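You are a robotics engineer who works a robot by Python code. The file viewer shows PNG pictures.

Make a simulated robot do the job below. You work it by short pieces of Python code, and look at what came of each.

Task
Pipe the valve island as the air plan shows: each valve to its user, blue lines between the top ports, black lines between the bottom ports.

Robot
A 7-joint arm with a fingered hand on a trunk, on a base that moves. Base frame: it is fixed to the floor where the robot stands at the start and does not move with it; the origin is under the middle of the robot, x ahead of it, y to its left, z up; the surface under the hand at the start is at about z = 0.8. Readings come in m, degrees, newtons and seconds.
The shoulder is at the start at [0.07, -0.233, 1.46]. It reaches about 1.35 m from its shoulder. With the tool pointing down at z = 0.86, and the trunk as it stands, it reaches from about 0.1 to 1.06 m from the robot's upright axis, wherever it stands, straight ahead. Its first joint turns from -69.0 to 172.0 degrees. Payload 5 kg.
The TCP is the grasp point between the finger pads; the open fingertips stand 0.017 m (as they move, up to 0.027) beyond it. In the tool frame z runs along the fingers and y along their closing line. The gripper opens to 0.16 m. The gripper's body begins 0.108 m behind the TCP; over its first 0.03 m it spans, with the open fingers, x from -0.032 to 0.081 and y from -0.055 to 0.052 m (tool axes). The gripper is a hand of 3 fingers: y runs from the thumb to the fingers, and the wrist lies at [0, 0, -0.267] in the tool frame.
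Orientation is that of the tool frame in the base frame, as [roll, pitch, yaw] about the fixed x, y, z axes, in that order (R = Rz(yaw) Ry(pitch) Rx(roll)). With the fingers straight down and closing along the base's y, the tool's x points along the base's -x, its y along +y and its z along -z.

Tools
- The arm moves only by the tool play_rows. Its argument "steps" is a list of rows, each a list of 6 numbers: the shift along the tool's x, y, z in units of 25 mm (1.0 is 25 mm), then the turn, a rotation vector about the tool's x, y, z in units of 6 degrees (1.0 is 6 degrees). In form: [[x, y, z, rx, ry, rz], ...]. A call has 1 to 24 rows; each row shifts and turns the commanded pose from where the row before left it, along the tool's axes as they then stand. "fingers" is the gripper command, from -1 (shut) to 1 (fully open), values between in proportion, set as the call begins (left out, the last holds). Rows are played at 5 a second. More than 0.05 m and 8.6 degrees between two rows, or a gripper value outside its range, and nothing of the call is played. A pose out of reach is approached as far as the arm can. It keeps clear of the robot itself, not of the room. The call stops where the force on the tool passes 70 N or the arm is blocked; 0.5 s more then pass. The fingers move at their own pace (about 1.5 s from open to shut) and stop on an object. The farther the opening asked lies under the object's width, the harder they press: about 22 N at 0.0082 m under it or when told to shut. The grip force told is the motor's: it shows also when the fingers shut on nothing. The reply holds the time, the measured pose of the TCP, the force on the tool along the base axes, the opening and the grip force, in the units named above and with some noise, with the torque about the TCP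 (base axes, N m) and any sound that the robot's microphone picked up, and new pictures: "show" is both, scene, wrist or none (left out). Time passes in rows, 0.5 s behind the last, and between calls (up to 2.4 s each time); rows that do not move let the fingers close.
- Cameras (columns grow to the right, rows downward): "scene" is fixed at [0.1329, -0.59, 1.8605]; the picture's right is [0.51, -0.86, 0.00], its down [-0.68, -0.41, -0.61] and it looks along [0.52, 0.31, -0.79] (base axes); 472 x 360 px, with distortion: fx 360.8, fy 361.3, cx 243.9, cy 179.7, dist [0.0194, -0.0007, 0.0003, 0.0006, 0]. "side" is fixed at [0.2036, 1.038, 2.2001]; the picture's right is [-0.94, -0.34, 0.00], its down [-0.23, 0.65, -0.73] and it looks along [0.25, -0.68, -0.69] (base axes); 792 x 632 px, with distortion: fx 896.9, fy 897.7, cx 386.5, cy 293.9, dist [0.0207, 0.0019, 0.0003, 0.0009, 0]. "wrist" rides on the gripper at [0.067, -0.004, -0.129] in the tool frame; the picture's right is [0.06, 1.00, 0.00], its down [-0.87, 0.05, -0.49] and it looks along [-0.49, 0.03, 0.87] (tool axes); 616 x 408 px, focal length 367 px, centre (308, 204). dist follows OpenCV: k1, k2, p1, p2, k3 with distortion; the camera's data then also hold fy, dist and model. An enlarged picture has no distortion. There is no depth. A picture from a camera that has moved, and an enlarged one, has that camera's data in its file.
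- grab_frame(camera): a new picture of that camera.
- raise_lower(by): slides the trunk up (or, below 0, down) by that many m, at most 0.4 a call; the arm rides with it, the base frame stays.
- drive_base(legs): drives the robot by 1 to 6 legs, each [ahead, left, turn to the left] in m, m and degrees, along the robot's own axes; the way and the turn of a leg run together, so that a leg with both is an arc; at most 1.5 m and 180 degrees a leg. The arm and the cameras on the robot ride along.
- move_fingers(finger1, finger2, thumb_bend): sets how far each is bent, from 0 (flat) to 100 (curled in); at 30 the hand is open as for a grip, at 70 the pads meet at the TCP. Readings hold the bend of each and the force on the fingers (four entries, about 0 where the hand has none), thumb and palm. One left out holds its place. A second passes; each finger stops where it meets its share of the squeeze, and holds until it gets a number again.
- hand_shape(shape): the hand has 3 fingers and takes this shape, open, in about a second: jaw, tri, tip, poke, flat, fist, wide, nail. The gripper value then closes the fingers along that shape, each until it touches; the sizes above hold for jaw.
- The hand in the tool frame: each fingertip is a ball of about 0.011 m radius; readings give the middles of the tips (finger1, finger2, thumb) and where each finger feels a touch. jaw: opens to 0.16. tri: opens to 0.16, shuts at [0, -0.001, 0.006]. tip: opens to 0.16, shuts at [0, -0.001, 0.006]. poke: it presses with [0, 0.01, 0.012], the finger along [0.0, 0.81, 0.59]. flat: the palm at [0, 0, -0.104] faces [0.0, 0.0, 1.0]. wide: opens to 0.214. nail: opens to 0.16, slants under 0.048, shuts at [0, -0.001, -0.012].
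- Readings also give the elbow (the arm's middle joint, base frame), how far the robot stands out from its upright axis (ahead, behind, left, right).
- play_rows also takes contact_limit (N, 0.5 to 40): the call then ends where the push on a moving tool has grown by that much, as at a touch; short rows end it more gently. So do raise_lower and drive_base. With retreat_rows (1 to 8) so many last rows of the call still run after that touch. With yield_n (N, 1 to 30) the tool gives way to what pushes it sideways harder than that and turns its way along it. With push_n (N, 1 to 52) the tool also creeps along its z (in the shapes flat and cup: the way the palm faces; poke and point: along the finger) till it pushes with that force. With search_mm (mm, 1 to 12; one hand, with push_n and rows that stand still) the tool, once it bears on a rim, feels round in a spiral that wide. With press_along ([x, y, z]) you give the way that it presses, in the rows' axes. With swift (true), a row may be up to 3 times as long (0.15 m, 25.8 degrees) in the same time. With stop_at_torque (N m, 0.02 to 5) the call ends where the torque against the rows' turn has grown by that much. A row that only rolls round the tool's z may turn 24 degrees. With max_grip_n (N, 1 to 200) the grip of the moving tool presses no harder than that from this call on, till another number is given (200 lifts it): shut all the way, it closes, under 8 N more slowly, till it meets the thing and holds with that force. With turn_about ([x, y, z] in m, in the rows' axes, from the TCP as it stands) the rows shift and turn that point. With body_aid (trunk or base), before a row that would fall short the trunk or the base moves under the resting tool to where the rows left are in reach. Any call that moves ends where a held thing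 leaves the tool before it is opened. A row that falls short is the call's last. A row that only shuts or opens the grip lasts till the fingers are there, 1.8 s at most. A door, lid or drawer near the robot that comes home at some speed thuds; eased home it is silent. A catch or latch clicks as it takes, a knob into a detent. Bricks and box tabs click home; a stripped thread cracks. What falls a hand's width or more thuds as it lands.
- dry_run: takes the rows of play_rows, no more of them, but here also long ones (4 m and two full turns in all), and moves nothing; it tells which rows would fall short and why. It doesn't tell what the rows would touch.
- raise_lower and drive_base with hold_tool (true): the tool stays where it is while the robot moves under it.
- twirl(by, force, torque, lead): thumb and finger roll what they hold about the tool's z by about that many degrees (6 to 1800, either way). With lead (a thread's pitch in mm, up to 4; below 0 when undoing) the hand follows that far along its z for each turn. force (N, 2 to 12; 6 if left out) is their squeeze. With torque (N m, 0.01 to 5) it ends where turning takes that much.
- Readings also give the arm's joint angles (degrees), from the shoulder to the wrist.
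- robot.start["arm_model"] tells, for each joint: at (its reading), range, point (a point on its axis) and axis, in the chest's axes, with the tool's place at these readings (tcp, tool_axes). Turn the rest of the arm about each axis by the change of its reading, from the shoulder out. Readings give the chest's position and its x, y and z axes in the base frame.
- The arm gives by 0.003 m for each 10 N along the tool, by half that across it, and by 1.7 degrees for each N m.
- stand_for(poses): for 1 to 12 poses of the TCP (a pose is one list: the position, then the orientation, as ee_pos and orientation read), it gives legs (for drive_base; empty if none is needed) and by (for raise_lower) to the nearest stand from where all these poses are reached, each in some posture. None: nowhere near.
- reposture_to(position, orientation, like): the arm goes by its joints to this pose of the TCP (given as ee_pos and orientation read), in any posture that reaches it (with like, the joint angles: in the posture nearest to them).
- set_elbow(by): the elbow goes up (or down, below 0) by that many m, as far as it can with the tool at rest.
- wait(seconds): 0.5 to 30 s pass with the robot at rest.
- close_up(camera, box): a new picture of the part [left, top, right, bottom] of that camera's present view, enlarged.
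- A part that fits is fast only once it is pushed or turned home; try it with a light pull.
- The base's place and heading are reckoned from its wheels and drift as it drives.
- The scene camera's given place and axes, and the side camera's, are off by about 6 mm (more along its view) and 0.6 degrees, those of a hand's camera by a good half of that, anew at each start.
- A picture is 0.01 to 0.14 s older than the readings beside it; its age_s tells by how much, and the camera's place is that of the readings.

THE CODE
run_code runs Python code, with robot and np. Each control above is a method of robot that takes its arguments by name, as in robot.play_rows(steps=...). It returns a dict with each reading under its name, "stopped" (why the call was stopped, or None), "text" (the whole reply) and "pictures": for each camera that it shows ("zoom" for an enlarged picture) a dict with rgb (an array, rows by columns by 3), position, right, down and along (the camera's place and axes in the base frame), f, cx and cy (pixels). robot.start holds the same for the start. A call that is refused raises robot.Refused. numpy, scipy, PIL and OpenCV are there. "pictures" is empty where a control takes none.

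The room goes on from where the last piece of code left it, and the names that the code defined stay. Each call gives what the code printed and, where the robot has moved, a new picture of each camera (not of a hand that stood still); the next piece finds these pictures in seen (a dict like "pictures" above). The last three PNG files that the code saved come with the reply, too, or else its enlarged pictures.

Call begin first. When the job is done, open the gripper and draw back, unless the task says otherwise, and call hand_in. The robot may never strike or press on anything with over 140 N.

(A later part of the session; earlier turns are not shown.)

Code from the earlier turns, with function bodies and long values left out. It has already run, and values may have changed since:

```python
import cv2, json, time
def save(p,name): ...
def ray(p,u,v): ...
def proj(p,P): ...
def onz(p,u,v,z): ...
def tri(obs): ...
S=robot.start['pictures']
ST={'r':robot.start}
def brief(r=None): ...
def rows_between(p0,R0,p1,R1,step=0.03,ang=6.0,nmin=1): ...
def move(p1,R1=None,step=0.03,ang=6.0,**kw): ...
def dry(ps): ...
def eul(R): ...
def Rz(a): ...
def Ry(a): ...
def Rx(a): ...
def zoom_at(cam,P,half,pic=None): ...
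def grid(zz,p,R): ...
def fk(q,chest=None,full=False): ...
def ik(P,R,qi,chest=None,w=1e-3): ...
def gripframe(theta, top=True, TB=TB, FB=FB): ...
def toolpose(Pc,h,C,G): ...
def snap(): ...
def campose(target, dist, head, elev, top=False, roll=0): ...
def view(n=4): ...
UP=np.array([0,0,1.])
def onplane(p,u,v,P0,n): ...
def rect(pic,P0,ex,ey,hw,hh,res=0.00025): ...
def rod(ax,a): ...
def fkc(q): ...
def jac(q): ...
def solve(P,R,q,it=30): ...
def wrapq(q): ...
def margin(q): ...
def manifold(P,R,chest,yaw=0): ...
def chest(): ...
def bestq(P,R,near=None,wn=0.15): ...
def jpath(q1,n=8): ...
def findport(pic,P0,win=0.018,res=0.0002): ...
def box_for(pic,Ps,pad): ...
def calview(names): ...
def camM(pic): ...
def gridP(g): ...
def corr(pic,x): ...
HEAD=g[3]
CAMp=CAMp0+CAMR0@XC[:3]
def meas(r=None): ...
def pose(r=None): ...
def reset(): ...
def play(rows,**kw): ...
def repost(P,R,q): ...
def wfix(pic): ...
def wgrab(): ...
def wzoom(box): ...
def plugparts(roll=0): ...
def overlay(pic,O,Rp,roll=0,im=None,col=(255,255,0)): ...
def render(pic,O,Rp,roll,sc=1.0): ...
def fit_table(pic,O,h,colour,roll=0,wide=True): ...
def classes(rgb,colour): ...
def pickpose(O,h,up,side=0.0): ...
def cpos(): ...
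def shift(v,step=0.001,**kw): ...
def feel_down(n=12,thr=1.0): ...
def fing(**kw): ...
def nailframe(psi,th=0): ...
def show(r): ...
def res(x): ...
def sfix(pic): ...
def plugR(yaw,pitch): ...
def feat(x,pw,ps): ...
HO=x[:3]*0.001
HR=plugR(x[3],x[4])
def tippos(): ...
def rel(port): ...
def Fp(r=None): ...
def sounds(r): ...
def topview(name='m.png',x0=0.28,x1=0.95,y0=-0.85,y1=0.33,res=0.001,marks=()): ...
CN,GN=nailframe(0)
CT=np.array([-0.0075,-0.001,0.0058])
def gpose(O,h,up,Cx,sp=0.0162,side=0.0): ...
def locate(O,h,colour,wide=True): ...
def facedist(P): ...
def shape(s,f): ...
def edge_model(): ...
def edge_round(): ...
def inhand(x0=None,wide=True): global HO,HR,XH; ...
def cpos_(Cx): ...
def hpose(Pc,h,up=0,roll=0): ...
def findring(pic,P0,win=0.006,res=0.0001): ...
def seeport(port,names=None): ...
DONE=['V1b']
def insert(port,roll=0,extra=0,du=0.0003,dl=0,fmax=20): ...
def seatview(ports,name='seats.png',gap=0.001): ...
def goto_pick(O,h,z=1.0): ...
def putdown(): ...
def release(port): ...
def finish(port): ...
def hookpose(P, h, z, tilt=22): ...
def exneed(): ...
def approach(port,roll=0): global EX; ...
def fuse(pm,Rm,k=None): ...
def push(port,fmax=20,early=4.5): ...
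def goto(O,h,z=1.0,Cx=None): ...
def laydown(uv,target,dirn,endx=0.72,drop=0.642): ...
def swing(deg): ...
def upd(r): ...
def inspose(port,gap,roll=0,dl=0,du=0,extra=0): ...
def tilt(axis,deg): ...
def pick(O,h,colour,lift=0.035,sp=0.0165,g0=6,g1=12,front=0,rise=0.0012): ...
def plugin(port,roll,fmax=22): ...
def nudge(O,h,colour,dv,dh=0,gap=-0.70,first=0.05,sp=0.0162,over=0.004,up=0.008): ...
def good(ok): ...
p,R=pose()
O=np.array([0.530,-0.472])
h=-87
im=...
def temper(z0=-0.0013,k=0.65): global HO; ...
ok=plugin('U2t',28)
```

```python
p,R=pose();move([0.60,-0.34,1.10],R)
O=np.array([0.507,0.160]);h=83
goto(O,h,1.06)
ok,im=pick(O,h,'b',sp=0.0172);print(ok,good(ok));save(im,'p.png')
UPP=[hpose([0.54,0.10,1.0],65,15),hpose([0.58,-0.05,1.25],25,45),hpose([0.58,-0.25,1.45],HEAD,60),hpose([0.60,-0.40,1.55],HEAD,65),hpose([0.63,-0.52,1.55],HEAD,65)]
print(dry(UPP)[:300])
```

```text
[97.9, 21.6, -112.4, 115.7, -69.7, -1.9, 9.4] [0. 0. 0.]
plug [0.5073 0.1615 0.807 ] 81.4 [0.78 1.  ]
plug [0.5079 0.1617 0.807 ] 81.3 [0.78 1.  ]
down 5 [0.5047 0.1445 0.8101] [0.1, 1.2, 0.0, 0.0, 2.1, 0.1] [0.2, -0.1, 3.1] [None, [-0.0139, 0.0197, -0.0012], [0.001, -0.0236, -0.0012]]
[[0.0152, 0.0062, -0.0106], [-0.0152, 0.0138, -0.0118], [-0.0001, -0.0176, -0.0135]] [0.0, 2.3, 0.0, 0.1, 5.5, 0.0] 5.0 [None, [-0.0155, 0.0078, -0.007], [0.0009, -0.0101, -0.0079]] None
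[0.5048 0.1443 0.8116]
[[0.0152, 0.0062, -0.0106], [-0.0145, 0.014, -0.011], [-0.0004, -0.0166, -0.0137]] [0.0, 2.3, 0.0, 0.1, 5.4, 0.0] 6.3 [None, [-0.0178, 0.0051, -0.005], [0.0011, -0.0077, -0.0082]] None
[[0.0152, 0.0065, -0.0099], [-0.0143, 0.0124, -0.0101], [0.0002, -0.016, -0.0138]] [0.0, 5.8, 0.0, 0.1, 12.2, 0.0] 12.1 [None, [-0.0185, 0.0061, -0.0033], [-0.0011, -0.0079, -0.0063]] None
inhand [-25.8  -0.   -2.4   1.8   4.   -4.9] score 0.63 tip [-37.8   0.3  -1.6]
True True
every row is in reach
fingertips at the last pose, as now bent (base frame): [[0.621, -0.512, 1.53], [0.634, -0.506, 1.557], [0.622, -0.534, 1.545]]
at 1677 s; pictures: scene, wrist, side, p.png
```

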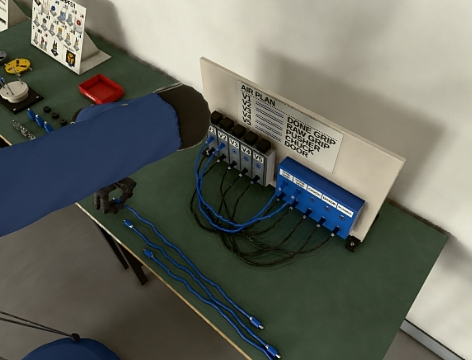

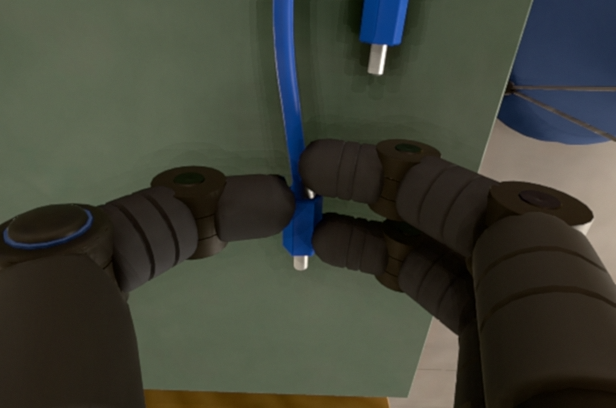

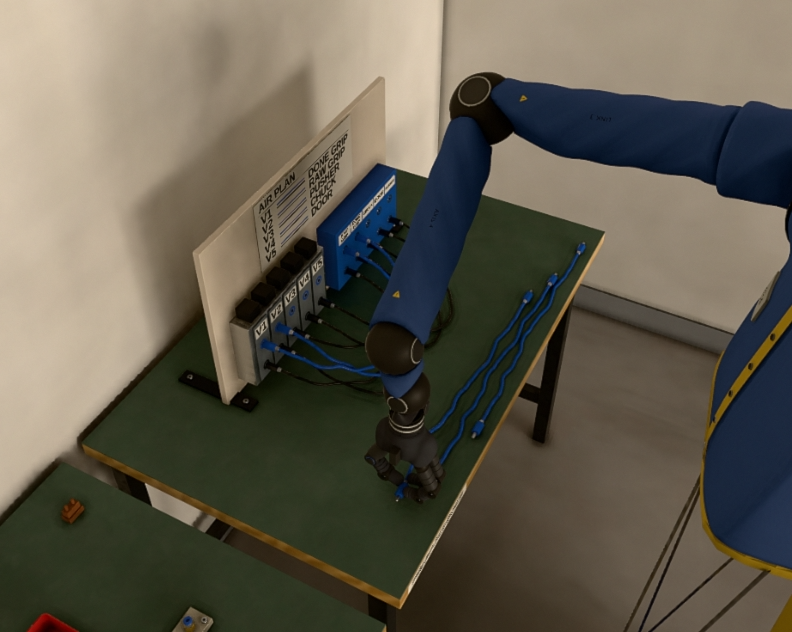

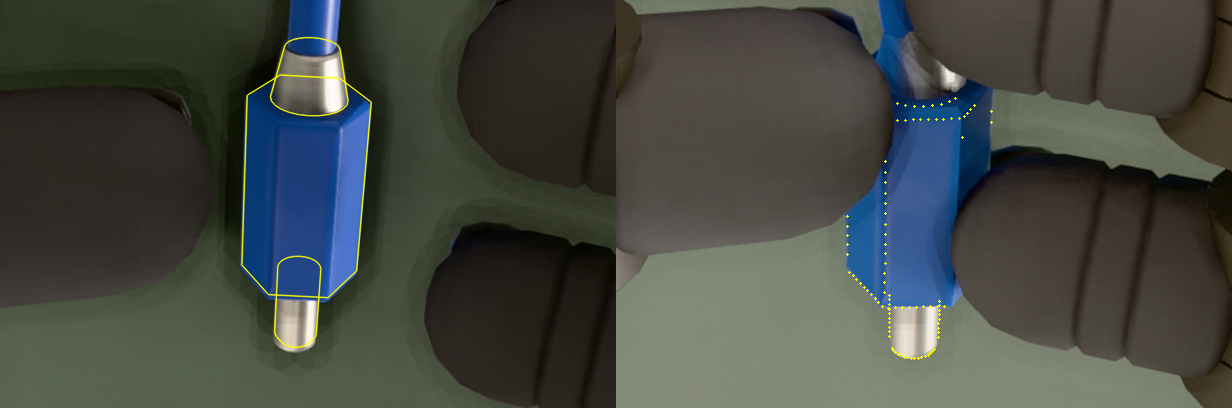

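```python
UPP=[hpose([0.52,0.10,1.0],65,15),hpose([0.54,-0.08,1.25],25,45),hpose([0.55,-0.30,1.45],HEAD,60),hpose([0.57,-0.42,1.55],HEAD,65),hpose([0.63,-0.52,1.55],HEAD,65)]
t=dry(UPP);print(t[:300])
if 'every row' in t:
    for ps in UPP:
        r=move(*ps,step=0.015,ang=4);brief()
        if r['stopped']: break
    upd(robot.wait(seconds=2))
    S['side']=robot.grab_frame(camera='side')['pictures']['side']
```

```text
every row is in reach
fingertips at the last pose, as now bent (base frame): [[0.621, -0.512, 1.53], [0.634, -0.507, 1.557], [0.622, -0.534, 1.545]]
t 1682.5 p [0.5169, 0.096, 0.9862] o [-179.9, 15.2, -115.4] F [0.1, 0.3, -0.3] gap 0.0012 g 12.2 q [90.4, 35.8, -113.3, 119.2, -54.6, -15.0, 13.6] stop None
t 1687.1 p [0.5426, -0.0765, 1.2364] o [179.8, 45.0, -155.1] F [0.6, -0.3, 0.6] gap 0.0012 g 11.6 q [102.8, 68.8, -104.9, 141.6, -50.9, -31.0, 37.8] stop None
t 1693.1 p [0.5551, -0.3019, 1.438] o [-179.8, 60.0, 172.0] F [-0.4, -0.8, -1.0] gap 0.0011 g 11.7 q [147.4, 79.5, -125.5, 142.8, -72.6, -33.5, 64.5] stop None
t 1695.7 p [0.576, -0.4213, 1.5388] o [179.8, 65.0, 171.3] F [-0.6, 0.3, -0.6] gap 0.0011 g 12.1 q [150.4, 90.7, -115.4, 131.1, -71.7, -25.3, 41.7] stop None
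t 1697.9 p [0.635, -0.5213, 1.5389] o [179.9, 65.1, 171.4] F [-0.1, 0.2, -1.1] gap 0.0006 g 11.9 q [145.0, 92.1, -114.4, 117.2, -61.7, -21.9, 25.2] stop None
at 1700 s; pictures: scene, wrist, side
```

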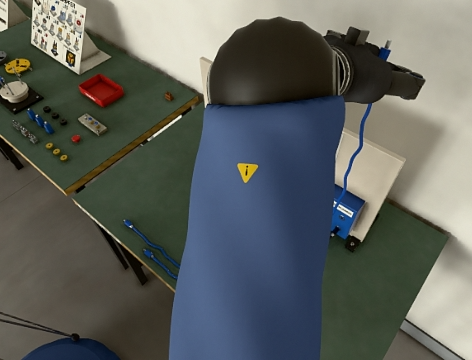

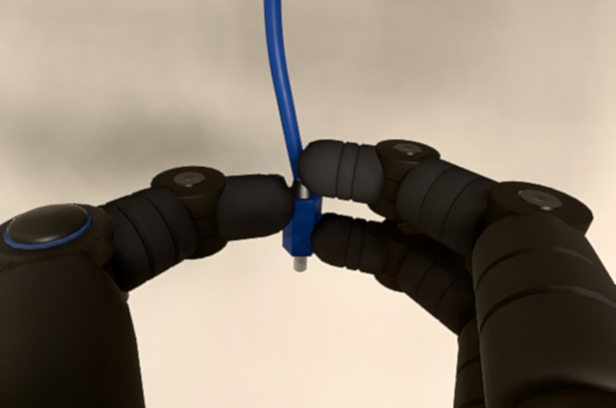

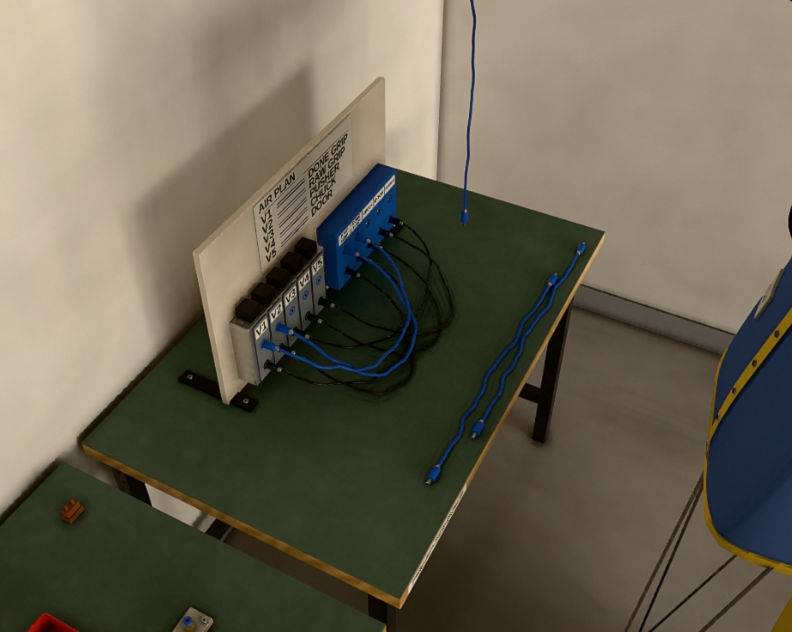

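```python
laydown((464,227),(0.57,-0.63),+1)
r=move(*hpose([0.68,-0.16,1.08],HEAD,20,10),step=0.015,ang=4);brief()
r=move(*hpose([0.73,-0.11,1.01],HEAD,8,22),step=0.015,ang=4);brief()
im=approach('V3t',28);save(im,'a.png')
```

```text
tip [ 0.5921 -0.5293  0.9082] [ 0.6295 -0.5201  1.5502]
t 1714.9 p [0.6513, -0.3249, 1.1607] o [179.8, 39.9, 171.7] F [-0.2, 0.3, 0.4] gap 0.0005 g 12.0 q [110.0, 72.6, -120.5, 121.9, -51.9, -33.2, 48.0] stop None
t 1718.0 p [0.6781, -0.1583, 1.065] o [170.1, 19.8, 172.0] F [-0.3, 0.8, -0.3] gap 0.0005 g 11.9 q [101.8, 54.2, -118.9, 111.2, -51.5, -13.4, 59.3] stop None
t 1719.8 p [0.7236, -0.1053, 0.9981] o [157.7, 8.0, 171.7] F [-0.5, -0.1, 0.7] gap 0.0005 g 11.7 q [92.5, 48.6, -115.5, 95.3, -43.7, 5.7, 54.1] stop None
[[0.0154, 0.0069, -0.0111], [-0.0143, 0.0124, -0.0101], [0.0002, -0.016, -0.0138]] [0.1, 6.0, 0.0, 0.0, 12.6, 0.0] 12.4 [None, [-0.0148, 0.0051, -0.0052], [0.0002, -0.0077, -0.0049]] None
inhand [-24.2  -0.4  -5.5   0.4   0.6  -5.6] score 0.58 tip [-36.2  -0.3  -5.4]
t 1723.2 p [0.7796, -0.1072, 0.9295] o [152.0, 4.5, 169.3] F [0.5, 0.4, 0.3] gap 0.0005 g 11.7 q [85.9, 43.8, -114.8, 80.9, -37.5, 15.7, 51.4] stop None
seen {'V3t': 0.7, 'V4t': 0.69} corr [-0.   0.1  0.9] rel [-22.3   0.    1.5]
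at 1723 s; pictures: scene, wrist, side, a.png
```

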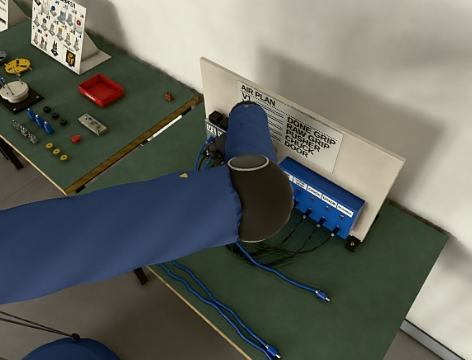

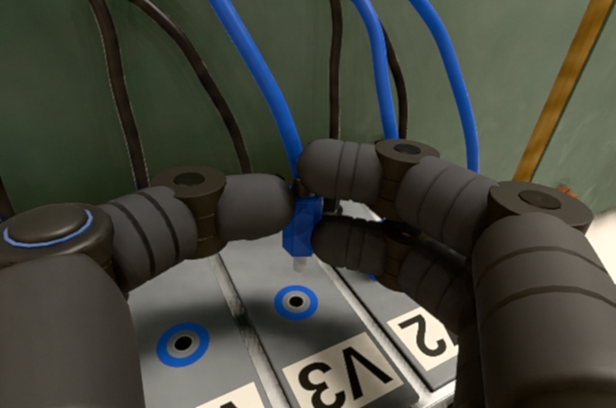

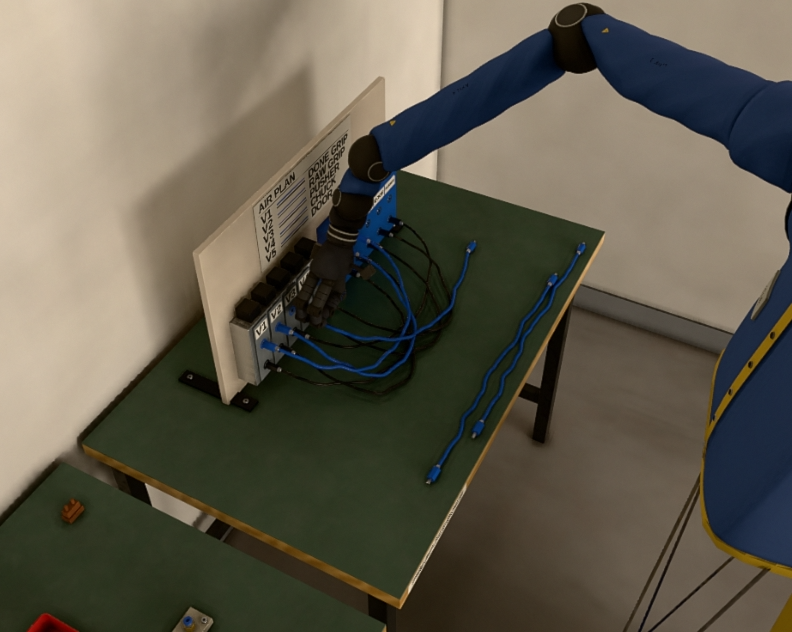

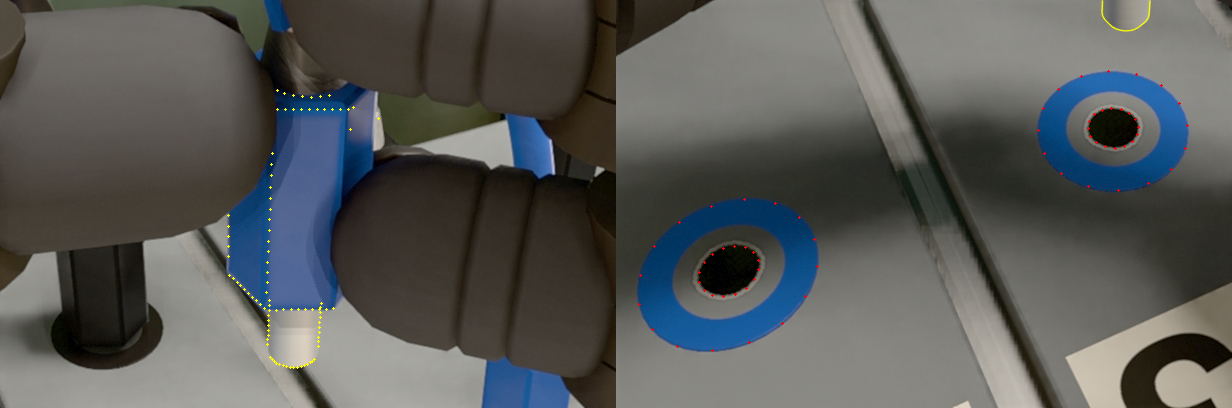

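```python
ok=plugin('V3t',28);print(ok,DONE)
if ok: topview()
```

```text
tempered 2.7
seen {'V3t': 0.69, 'V4t': 0.7} corr [ 0.1 -0.3 -0.3] rel [-11.8  -0.3  -0.3]
SOUND ['heard: snap']
0:-0,0,-0 1:-1,-0,-0 2:-0,-0,0 3:-1,-1,0 4:-2,0,-1 5:-4,1,-0 6:-4,1,-1 7:-4,0,1 8:-6,0,1 9:-8,1,0 10:-9,0,0 11:-10,1,0 12:-14,0,1 13:-14,-0,2 14:-15,-0,1 15:-15,0,2 16:-17,0,2 17:-18,-0,1 18:-14,-0,1 19:-16,-1,1['heard: snap']
[0.0, 11.3, 0.0, 0.0, 15.3, 0.0] [0.0, -0.16, 0.05] [None, [-0.0185, 0.0059, -0.0054], [0.0002, -0.0081, -0.0067]] [19.  -0.   0.7]
pull [-12.5, -10.2, -6.0, -5.3, -2.3, 4.2, 4.2, 6.8] True []
seat [12.4 -0.   0.7] [4.8 1.2 0. ]
[0.0, 0.4, 0.1, 0.0, 0.0, 0.0] [ 0.4  0.  -0.3] []
[ 0.1 -0.7 -1.1] []
True ['V1b', 'U1b', 'V2b', 'U2b', 'V3b', 'V4b', 'U3b', 'V5b', 'U4b', 'U5b', 'V2t', 'U1t', 'V1t', 'U2t', 'V3t']
at 1746 s; pictures: scene, wrist, side, m.png
```

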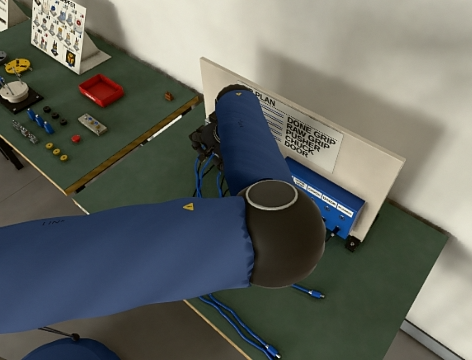

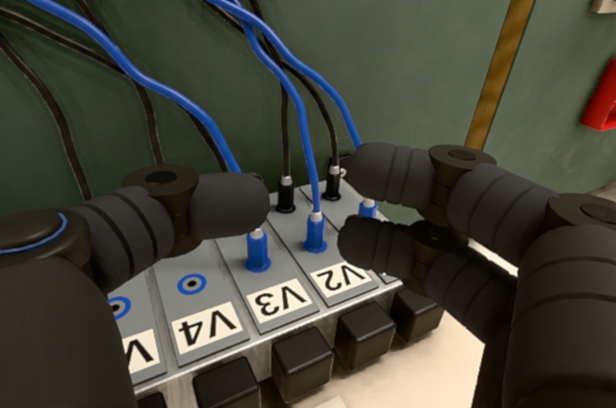

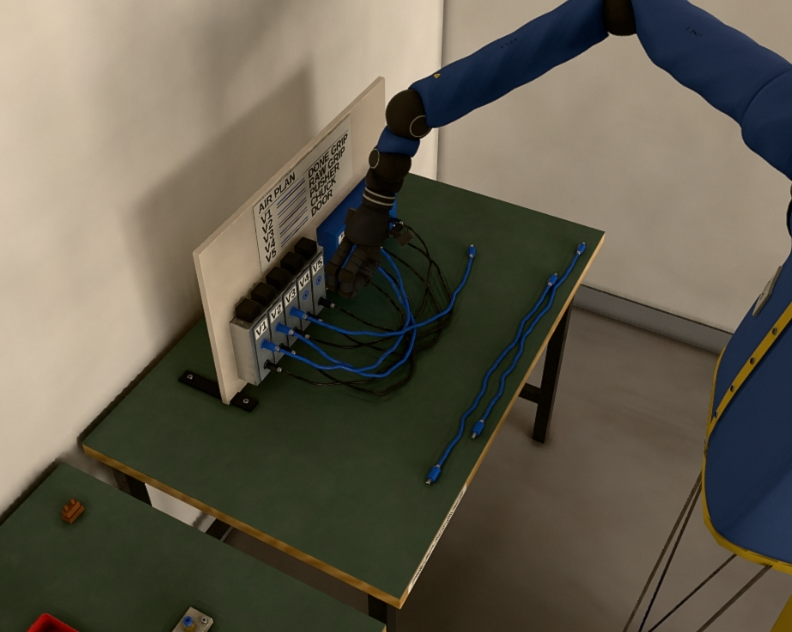

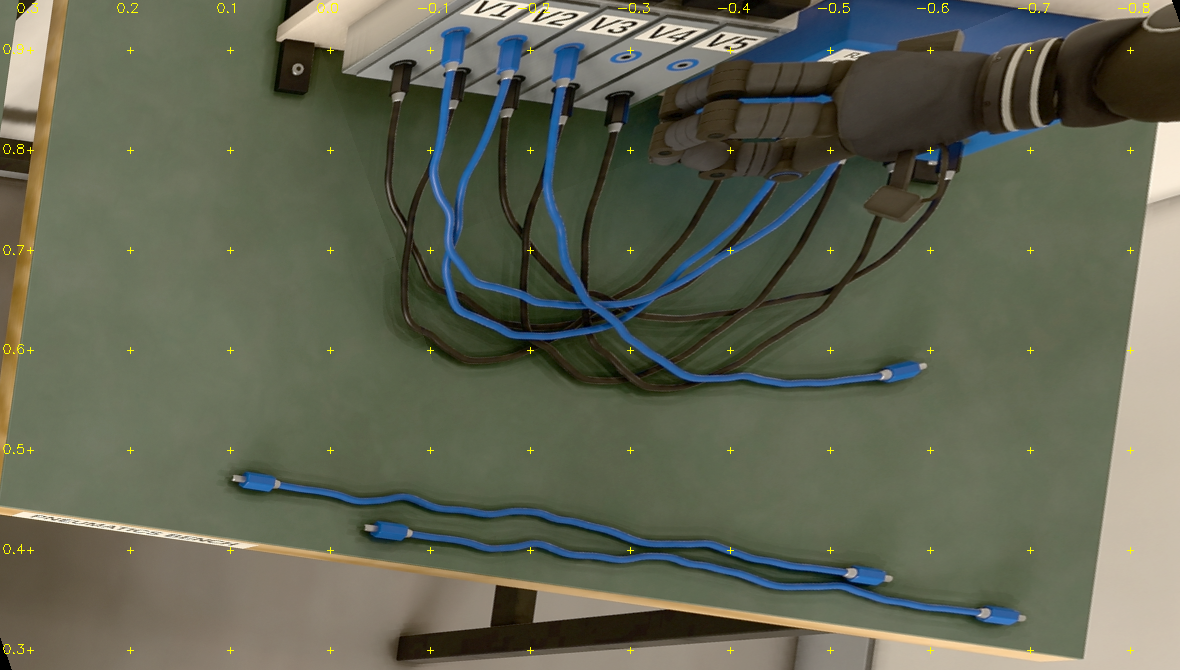

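```python
p,R=pose();move([0.62,-0.12,1.10],R)
O=np.array([0.471,0.087]);h=83
goto(O,h,1.06)
ok,im=pick(O,h,'b',sp=0.0170);print(ok,good(ok));save(im,'p.png')
if good(ok):
    for ps in [hpose([0.51,0.03,1.0],62,10),hpose([0.62,-0.08,1.12],20,20),hpose([0.70,-0.15,1.07],HEAD,15,12),hpose([0.725,-0.16,1.01],HEAD,8,22)]:
        r=move(*ps,step=0.015,ang=4);brief()
    im=approach('V4t',28);save(im,'a.png')
```

```text
[102.0, 28.8, -117.4, 124.2, -66.4, -3.2, 9.1] [-0.  0. -0.]
plug [0.4696 0.0877 0.807 ] 80.8 [0.8 1. ]
plug [0.4708 0.0876 0.807 ] 81.2 [0.73 1.  ]
down 5 [0.4682 0.071  0.81  ] [0.6, 0.2, 0.0, 0.1, 1.3, 0.1] [-0.4, -1.1, 1.5] [[0.0165, 0.0203, -0.002], None, [0.0004, -0.0244, -0.0008]]
[[0.0156, 0.0066, -0.0109], [-0.0146, 0.016, -0.0118], [-0.0003, -0.0191, -0.0129]] [0.0, 2.3, 0.0, 0.1, 5.3, 0.0] 5.1 [None, [-0.0162, 0.0073, -0.0072], [0.0007, -0.0094, -0.0082]] None
[0.4682 0.0711 0.8114]
[[0.0156, 0.0066, -0.0109], [-0.0145, 0.0139, -0.0112], [0.0, -0.017, -0.0134]] [0.0, 1.7, 0.0, 0.1, 4.4, 0.0] 5.2 [None, [-0.0184, 0.0073, -0.005], [0.0007, -0.0079, -0.008]] None
[[0.0148, 0.0061, -0.01], [-0.0146, 0.0133, -0.0118], [0.0004, -0.0161, -0.0134]] [0.0, 5.8, 0.0, 0.0, 12.0, 0.0] 12.3 [None, [-0.0188, 0.0061, -0.0051], [0.0001, -0.0085, -0.0058]] None
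inhand [-25.2   0.3  -2.7   2.6   3.6  -5.2] score 0.65 tip [-37.2   0.9  -2. ]
True True
t 1770.1 p [0.5082, 0.0271, 0.9859] o [-179.9, 9.7, -118.0] F [-0.5, 0.3, -0.3] gap 0.0006 g 12.0 q [94.4, 38.7, -118.2, 120.6, -56.8, -12.7, 15.4] stop None
t 1773.1 p [0.6137, -0.0802, 1.1069] o [-180.0, 19.9, -160.5] F [-1.0, 1.0, 0.0] gap 0.0006 g 11.7 q [102.8, 50.4, -113.6, 120.5, -61.0, -15.0, 47.4] stop None
t 1775.3 p [0.6959, -0.1467, 1.0553] o [168.1, 15.0, 171.4] F [-0.3, -0.3, 0.0] gap 0.0006 g 12.4 q [95.9, 52.8, -111.4, 105.4, -55.2, -8.0, 57.5] stop None
t 1777.4 p [0.7207, -0.1536, 0.9987] o [158.1, 8.1, 171.4] F [0.3, 0.9, 0.5] gap 0.0006 g 12.1 q [89.9, 52.5, -111.1, 94.4, -47.0, 5.9, 49.5] stop None
[[0.0148, 0.0061, -0.01], [-0.0146, 0.0133, -0.0118], [0.0004, -0.0161, -0.0134]] [0.0, 5.9, 0.1, 0.0, 13.2, 0.0] 11.5 [None, [-0.0176, 0.0064, -0.0061], [0.0007, -0.0084, -0.0058]] None
inhand [-24.2   0.1  -3.9   1.1   3.1  -4.1] score 0.58 tip [-36.2   0.4  -3.3]
t 1781.5 p [0.7707, -0.1607, 0.93] o [152.0, 3.8, 168.7] F [-0.2, 0.5, 0.2] gap 0.0006 g 11.7 q [82.2, 47.8, -108.9, 79.3, -42.3, 16.4, 45.8] stop None
seen {'V4t': 0.71, 'V5t': 0.69} corr [-1.1 -0.8 -0.6] rel [-23.7  -1.4  -0.6]
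at 1782 s; pictures: scene, wrist, side, p.png, a.png
```

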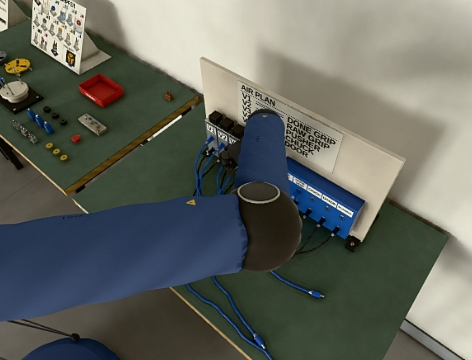

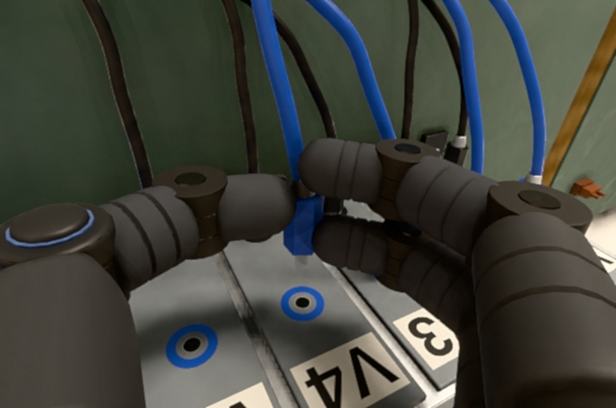

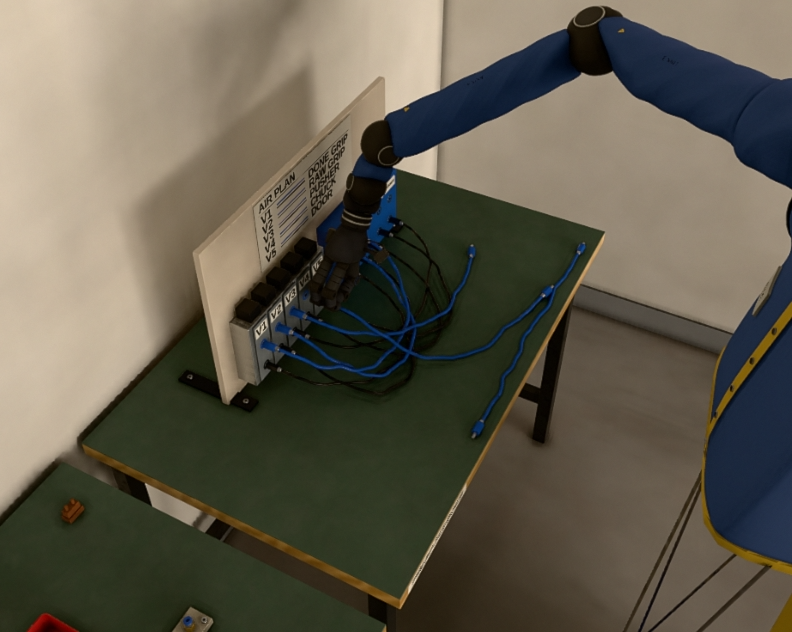

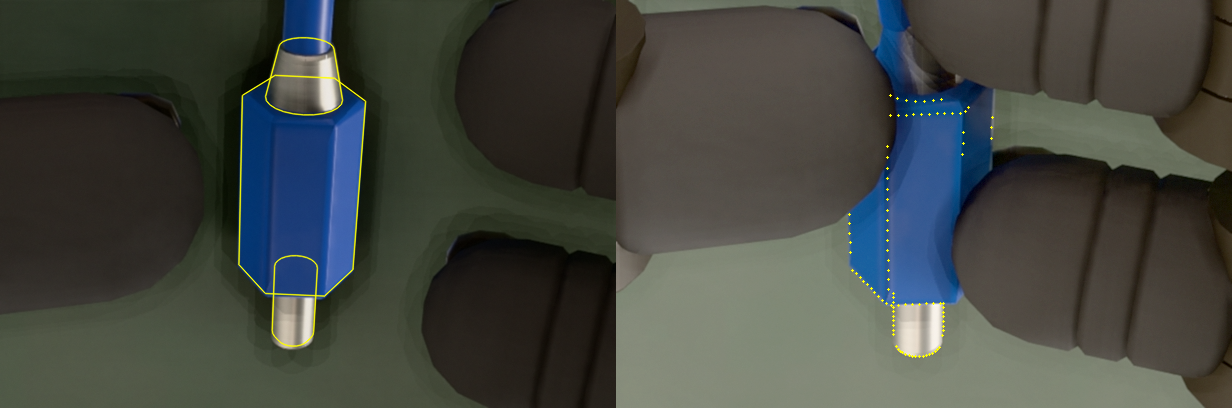

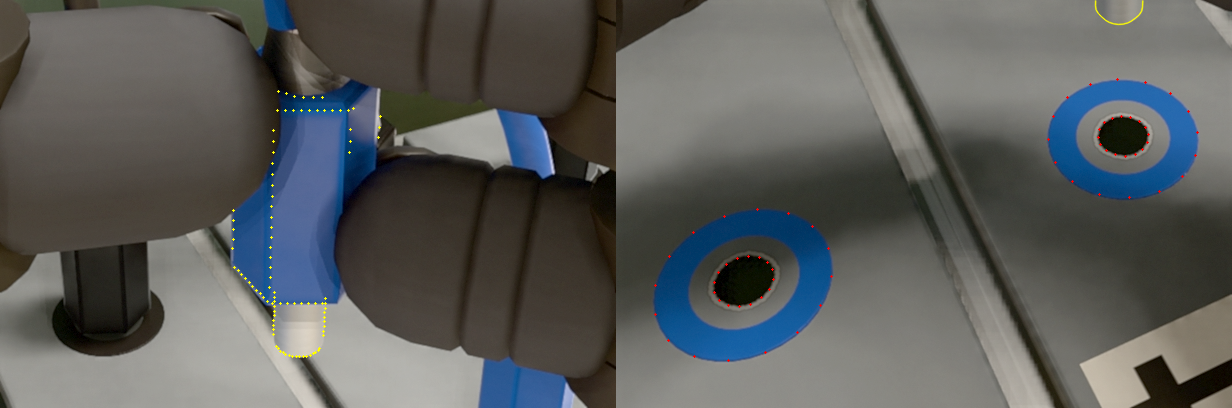

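```python
ok=plugin('V4t',28);print(ok,DONE)
if ok: topview()
```

```text
tempered 1.3
seen {'V4t': 0.69, 'V5t': 0.71} corr [ 0.4 -0.6  0.3] rel [-11.5  -0.6   0.3]
SOUND ['heard: snap']
-0:1,-0,-0 1:-0,-0,-1 2:-1,-0,-0 3:-1,-1,-1 4:-3,-0,-0 5:-4,-0,-0 6:-4,-2,-0 7:-3,-1,-1 8:-4,-1,1 9:-6,0,-0 10:-7,1,1 11:-10,-0,-0 12:-11,-0,1 13:-12,-0,1 14:-11,0,1 15:-11,-1,0['heard: snap']
[0.1, 9.8, 0.0, 0.0, 14.1, 0.0] [-0.02, -0.1, 0.0] [None, [-0.0178, 0.006, -0.0033], [-0.0004, -0.0081, -0.006]] [15.  -0.3 -0. ]
pull [-8.8, -5.4, -3.9, 5.7] True []
seat [12.4 -0.3 -0. ] [ 3.9  1.2 -2.1]
[0.0, 0.4, 0.0, 0.0, 0.0, 0.0] [ 0.6 -0.  -0.1] []
[ 0.2  0.1 -1.1] []
True ['V1b', 'U1b', 'V2b', 'U2b', 'V3b', 'V4b', 'U3b', 'V5b', 'U4b', 'U5b', 'V2t', 'U1t', 'V1t', 'U2t', 'V3t', 'V4t']
at 1801 s; pictures: scene, wrist, side, m.png
```

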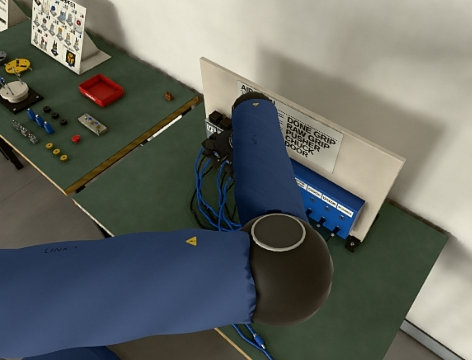

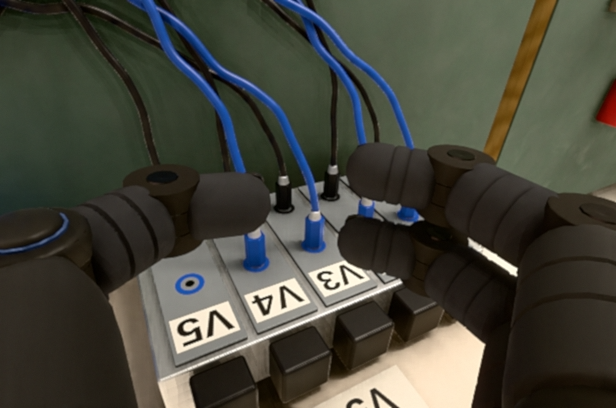

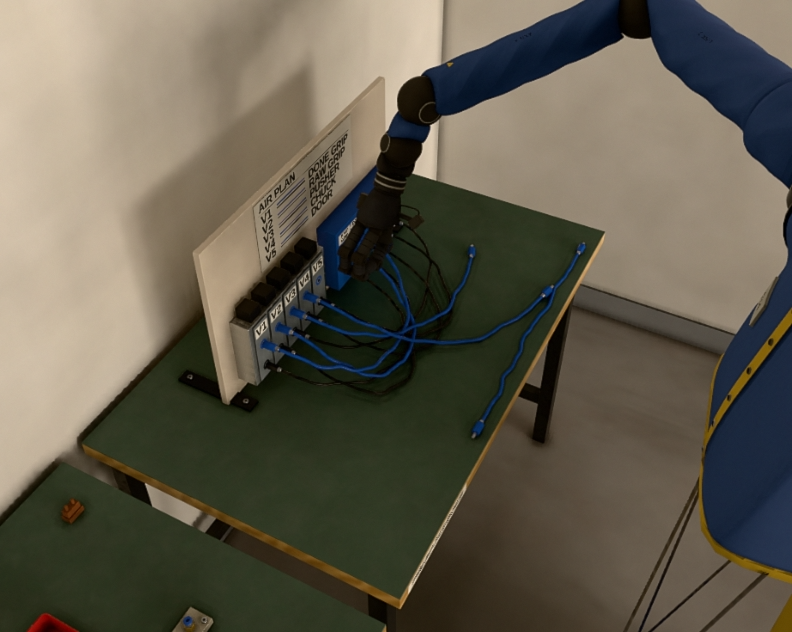

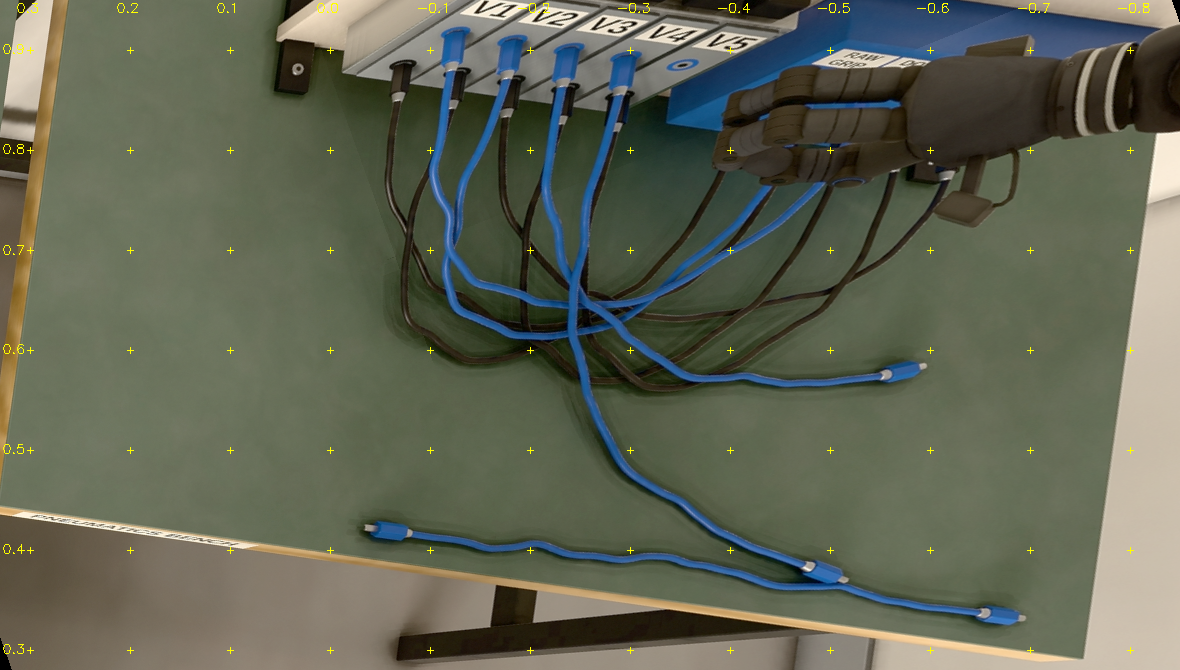

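```python
p,R=pose();move([0.62,-0.20,1.10],R)
shape('tip',-0.96)
PH=np.array([0.384,-0.432]);hh=-20
ps=hookpose(PH,hh,0.87);print(dry([hookpose(PH,hh,1.05),ps,hookpose(PH,hh,0.812)])[:200])
r=move(*hookpose(PH,hh,1.05));r=move(*ps);brief()
wp=wgrab();im=wp['rgb'].copy()
uv=proj(wp,np.array([PH[0],PH[1],0.803]))[0];cv2.drawMarker(im,(int(uv[0]),int(uv[1])),(255,255,0),cv2.MARKER_CROSS,12,1);save(im,'w.png')
```

```text
every row is in reach
fingertips at the last pose, as now bent (base frame): [[0.385, -0.432, 0.812], [0.411, -0.442, 0.823], [0.388, -0.462, 0.819]]
t 1815.4 p [0.3927, -0.4481, 0.8787] o [180.0, 22.1, 160.0] F [-0.3, -0.4, -0.1] gap 0.0025 g 0.1 q [83.5, 88.1, -124.7, 120.5, -34.4, -34.9, 37.2] stop None
at 1815 s; pictures: scene, wrist, side, w.png
```

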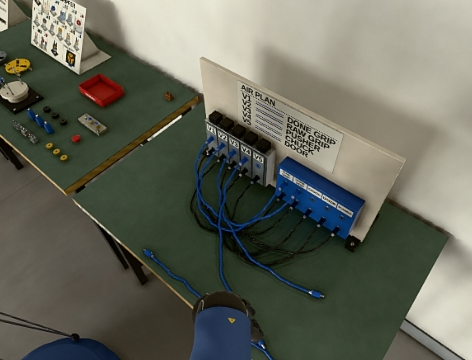

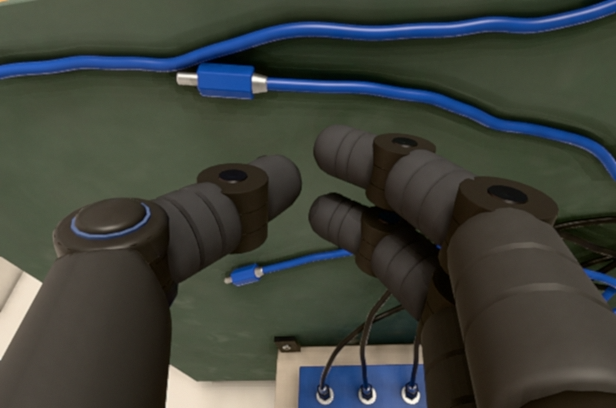

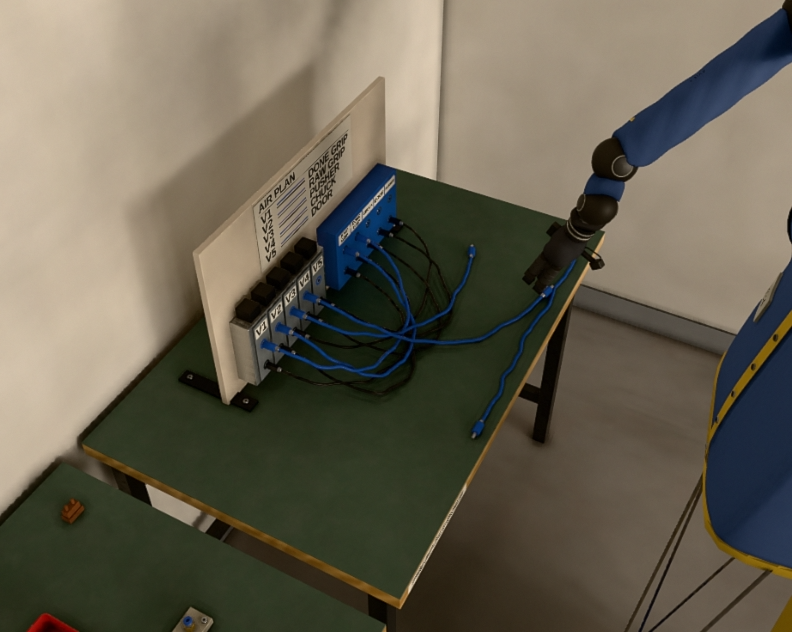

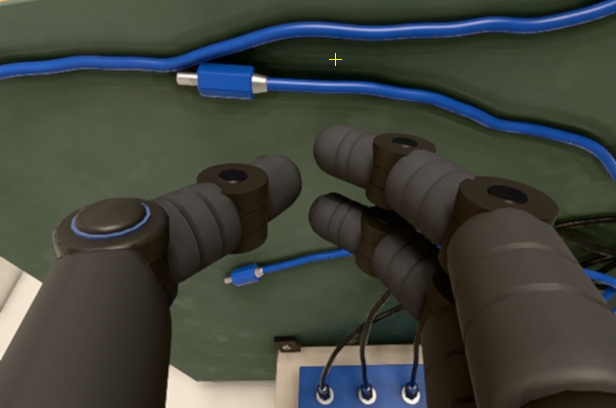

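```python
PH=np.array([0.386,-0.422])
r=move(*hookpose(PH,hh,0.825),step=0.012);r=move(*hookpose(PH,hh,0.816),step=0.004,contact_limit=3)
feel_down(thr=0.8)
p,R=pose();print('tip',p+R@np.array(ST['r']['fingertips'][0]))
r=shift(UP*0.0015)
r=shift([0.075,-0.02,0],step=0.006,contact_limit=4);brief()
r=shift([-0.008,0,0],step=0.004);r=shift(UP*0.07,step=0.015)
```

```text
down 4 [ 0.3954 -0.4401  0.838 ] [1.3, 0.1, 0.0, 0.0, 0.1, 0.0] [-0.1, -0.1, 1.4] [[0.0208, 0.0086, 0.0187], None, None]
tip [ 0.3864 -0.4235  0.8127]
t 1824.7 p [0.4677, -0.4605, 0.826] o [180.0, 22.1, 160.0] F [0.1, 0.3, 0.4] gap 0.0026 g 0.1 q [78.4, 78.9, -122.6, 109.5, -30.4, -30.8, 38.3] stop None
at 1827 s; pictures: scene, wrist, side
```

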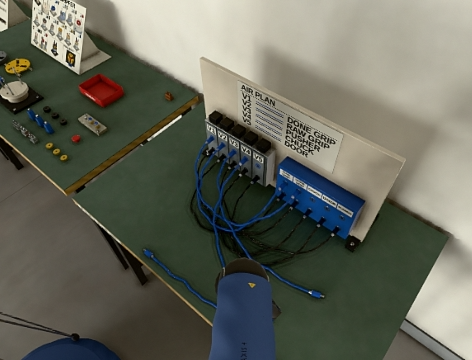

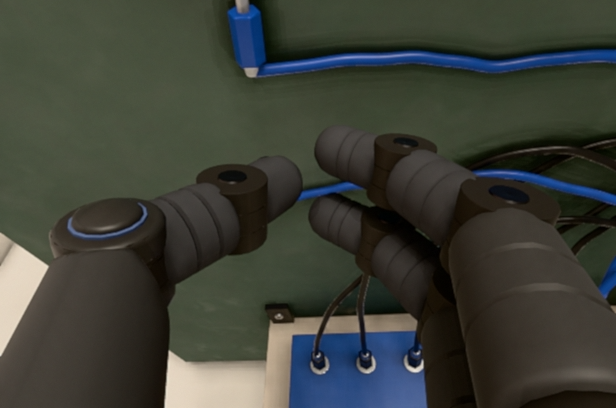

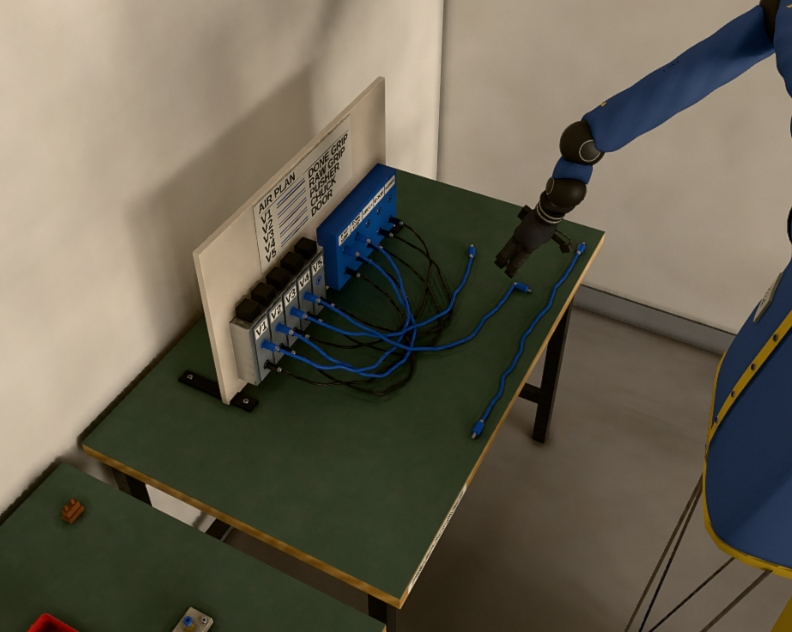

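```python
wp=wgrab();Oa=onz(wp,245,10,0.807);Ca=onz(wp,252,74,0.807);h=np.degrees(np.arctan2(*(Oa-Ca)[[1,0]]));print(Oa,Ca,h)
def turn(O,h,dh,colour,rev=False,sp=0.006,gap=-0.72,up=0.008,dv=(0,0)):
    def ps(O,h,u):
        c=np.array([O[0],O[1],0.807+u])-Rz(h)[:,0]*sp
        return toolpose(c,h+180*rev,CT,GN)
    r=move(*ps(O,h,0.055));shape('tip',gap)
    O,h,im,sc=locate(O,h,colour)
    if min(sc)<0.45: print('bad fit');return O,h,im
    r=move(*ps(O,h,0.02),step=0.015);r=move(*ps(O,h,up),step=0.004,contact_limit=4)
    if r['stopped']: shift(UP*0.04,step=0.01);return O,h,im
    piv=O-Rz(h)[:,0]*0.033;n=int(abs(dh)//12)+1
    for k in range(1,n+1):
        hk=h+dh*k/n;Ok=piv+Rz(hk)[:,0]*0.033+np.array([dv[0],dv[1],0])*k/n;r=move(*ps(Ok,hk,up),step=0.005,ang=5)
    print('F',r['ft_force'],r['finger forces'])
    r=shift(UP*0.05,step=0.015)
    O,h,im2,sc=locate(Ok,hk,colour)
    return O,h,np.hstack([im,im2])
O,h,im=turn(Oa,h,90,'b',rev=True);save(im,'n.png')
```

```text
[ 0.4225 -0.4803  0.807 ] [ 0.4554 -0.491   0.807 ] 161.97687452177632
plug [ 0.4233 -0.4809  0.807 ] 163.9 [0.77 1.  ]
F [0.0, -0.3, 0.0] [0.0, 0.0, 0.0, 0.0, 0.1, 0.1]
plug [ 0.4363 -0.5167  0.807 ] 227.0 [0.7 1. ]
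at 1842 s; pictures: scene, wrist, side, n.png
```

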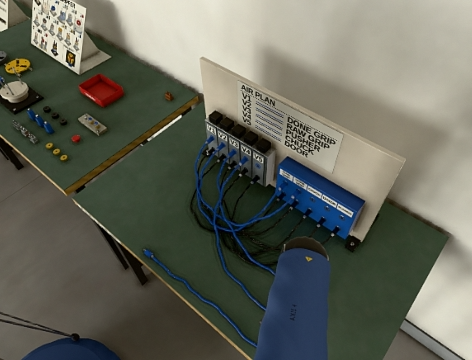

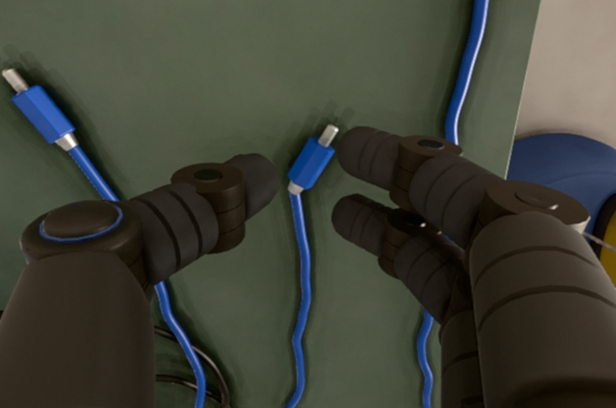

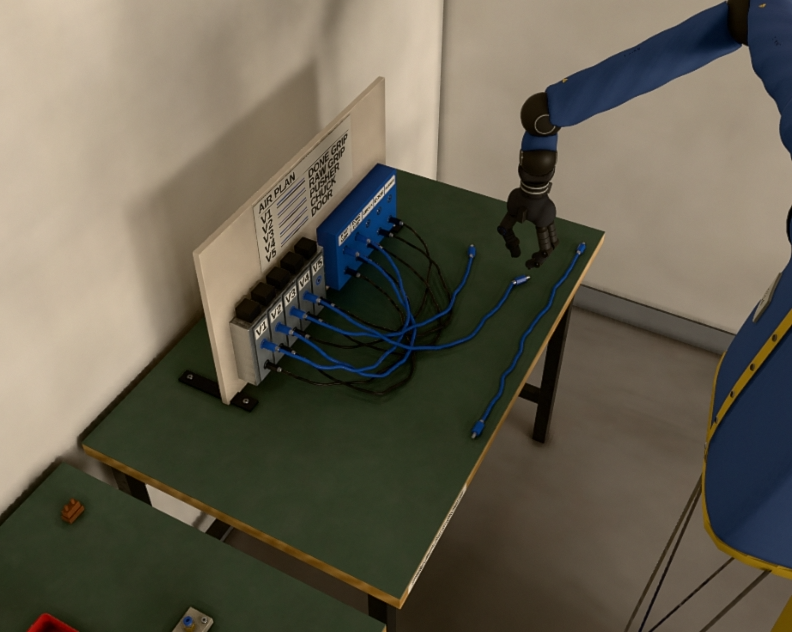

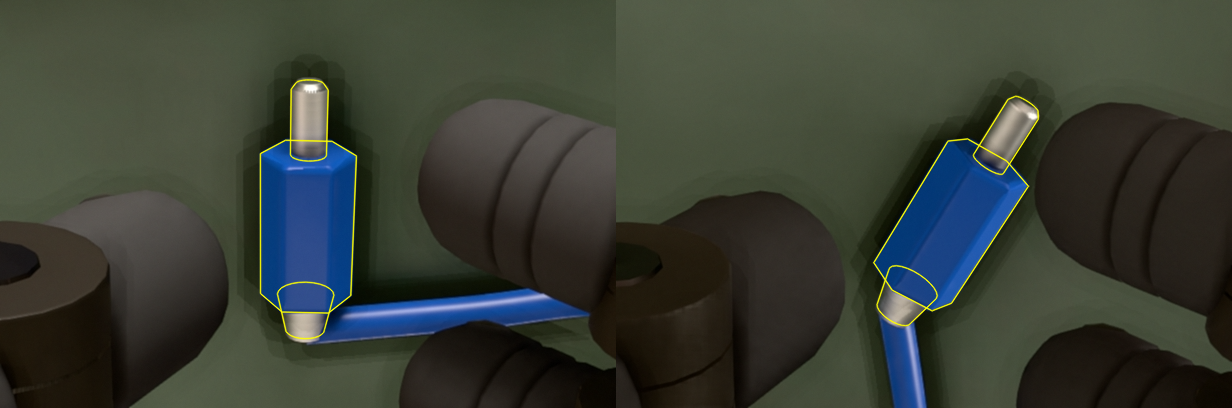

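```python
O,h,im=turn(O,h,56,'b',rev=True);save(im,'n.png')
h=(h+180)%360-180
p,R=pose();r=move(*gpose(O,-10,0.10,CT));r=move(*gpose(O,h,0.08,CT));brief();print(O,h)
```

```text
plug [ 0.4367 -0.517   0.807 ] 226.9 [0.65 1.  ]
F [-0.2, 0.1, -0.8] [0.0, 0.1, 0.0, 0.0, 0.0, 0.1]
plug [ 0.4572 -0.5258  0.807 ] 266.2 [0.76 1.  ]
t 1859.7 p [0.4587, -0.5022, 0.8919] o [-180.0, -0.1, 86.2] F [0.3, -0.4, 0.3] gap 0.0219 g 0.1 q [77.6, 78.2, -105.2, 99.4, -63.3, -7.1, 113.9] stop None
[ 0.4572 -0.5258  0.807 ] -93.84494318983502
at 1860 s; pictures: scene, wrist, side, n.png
```

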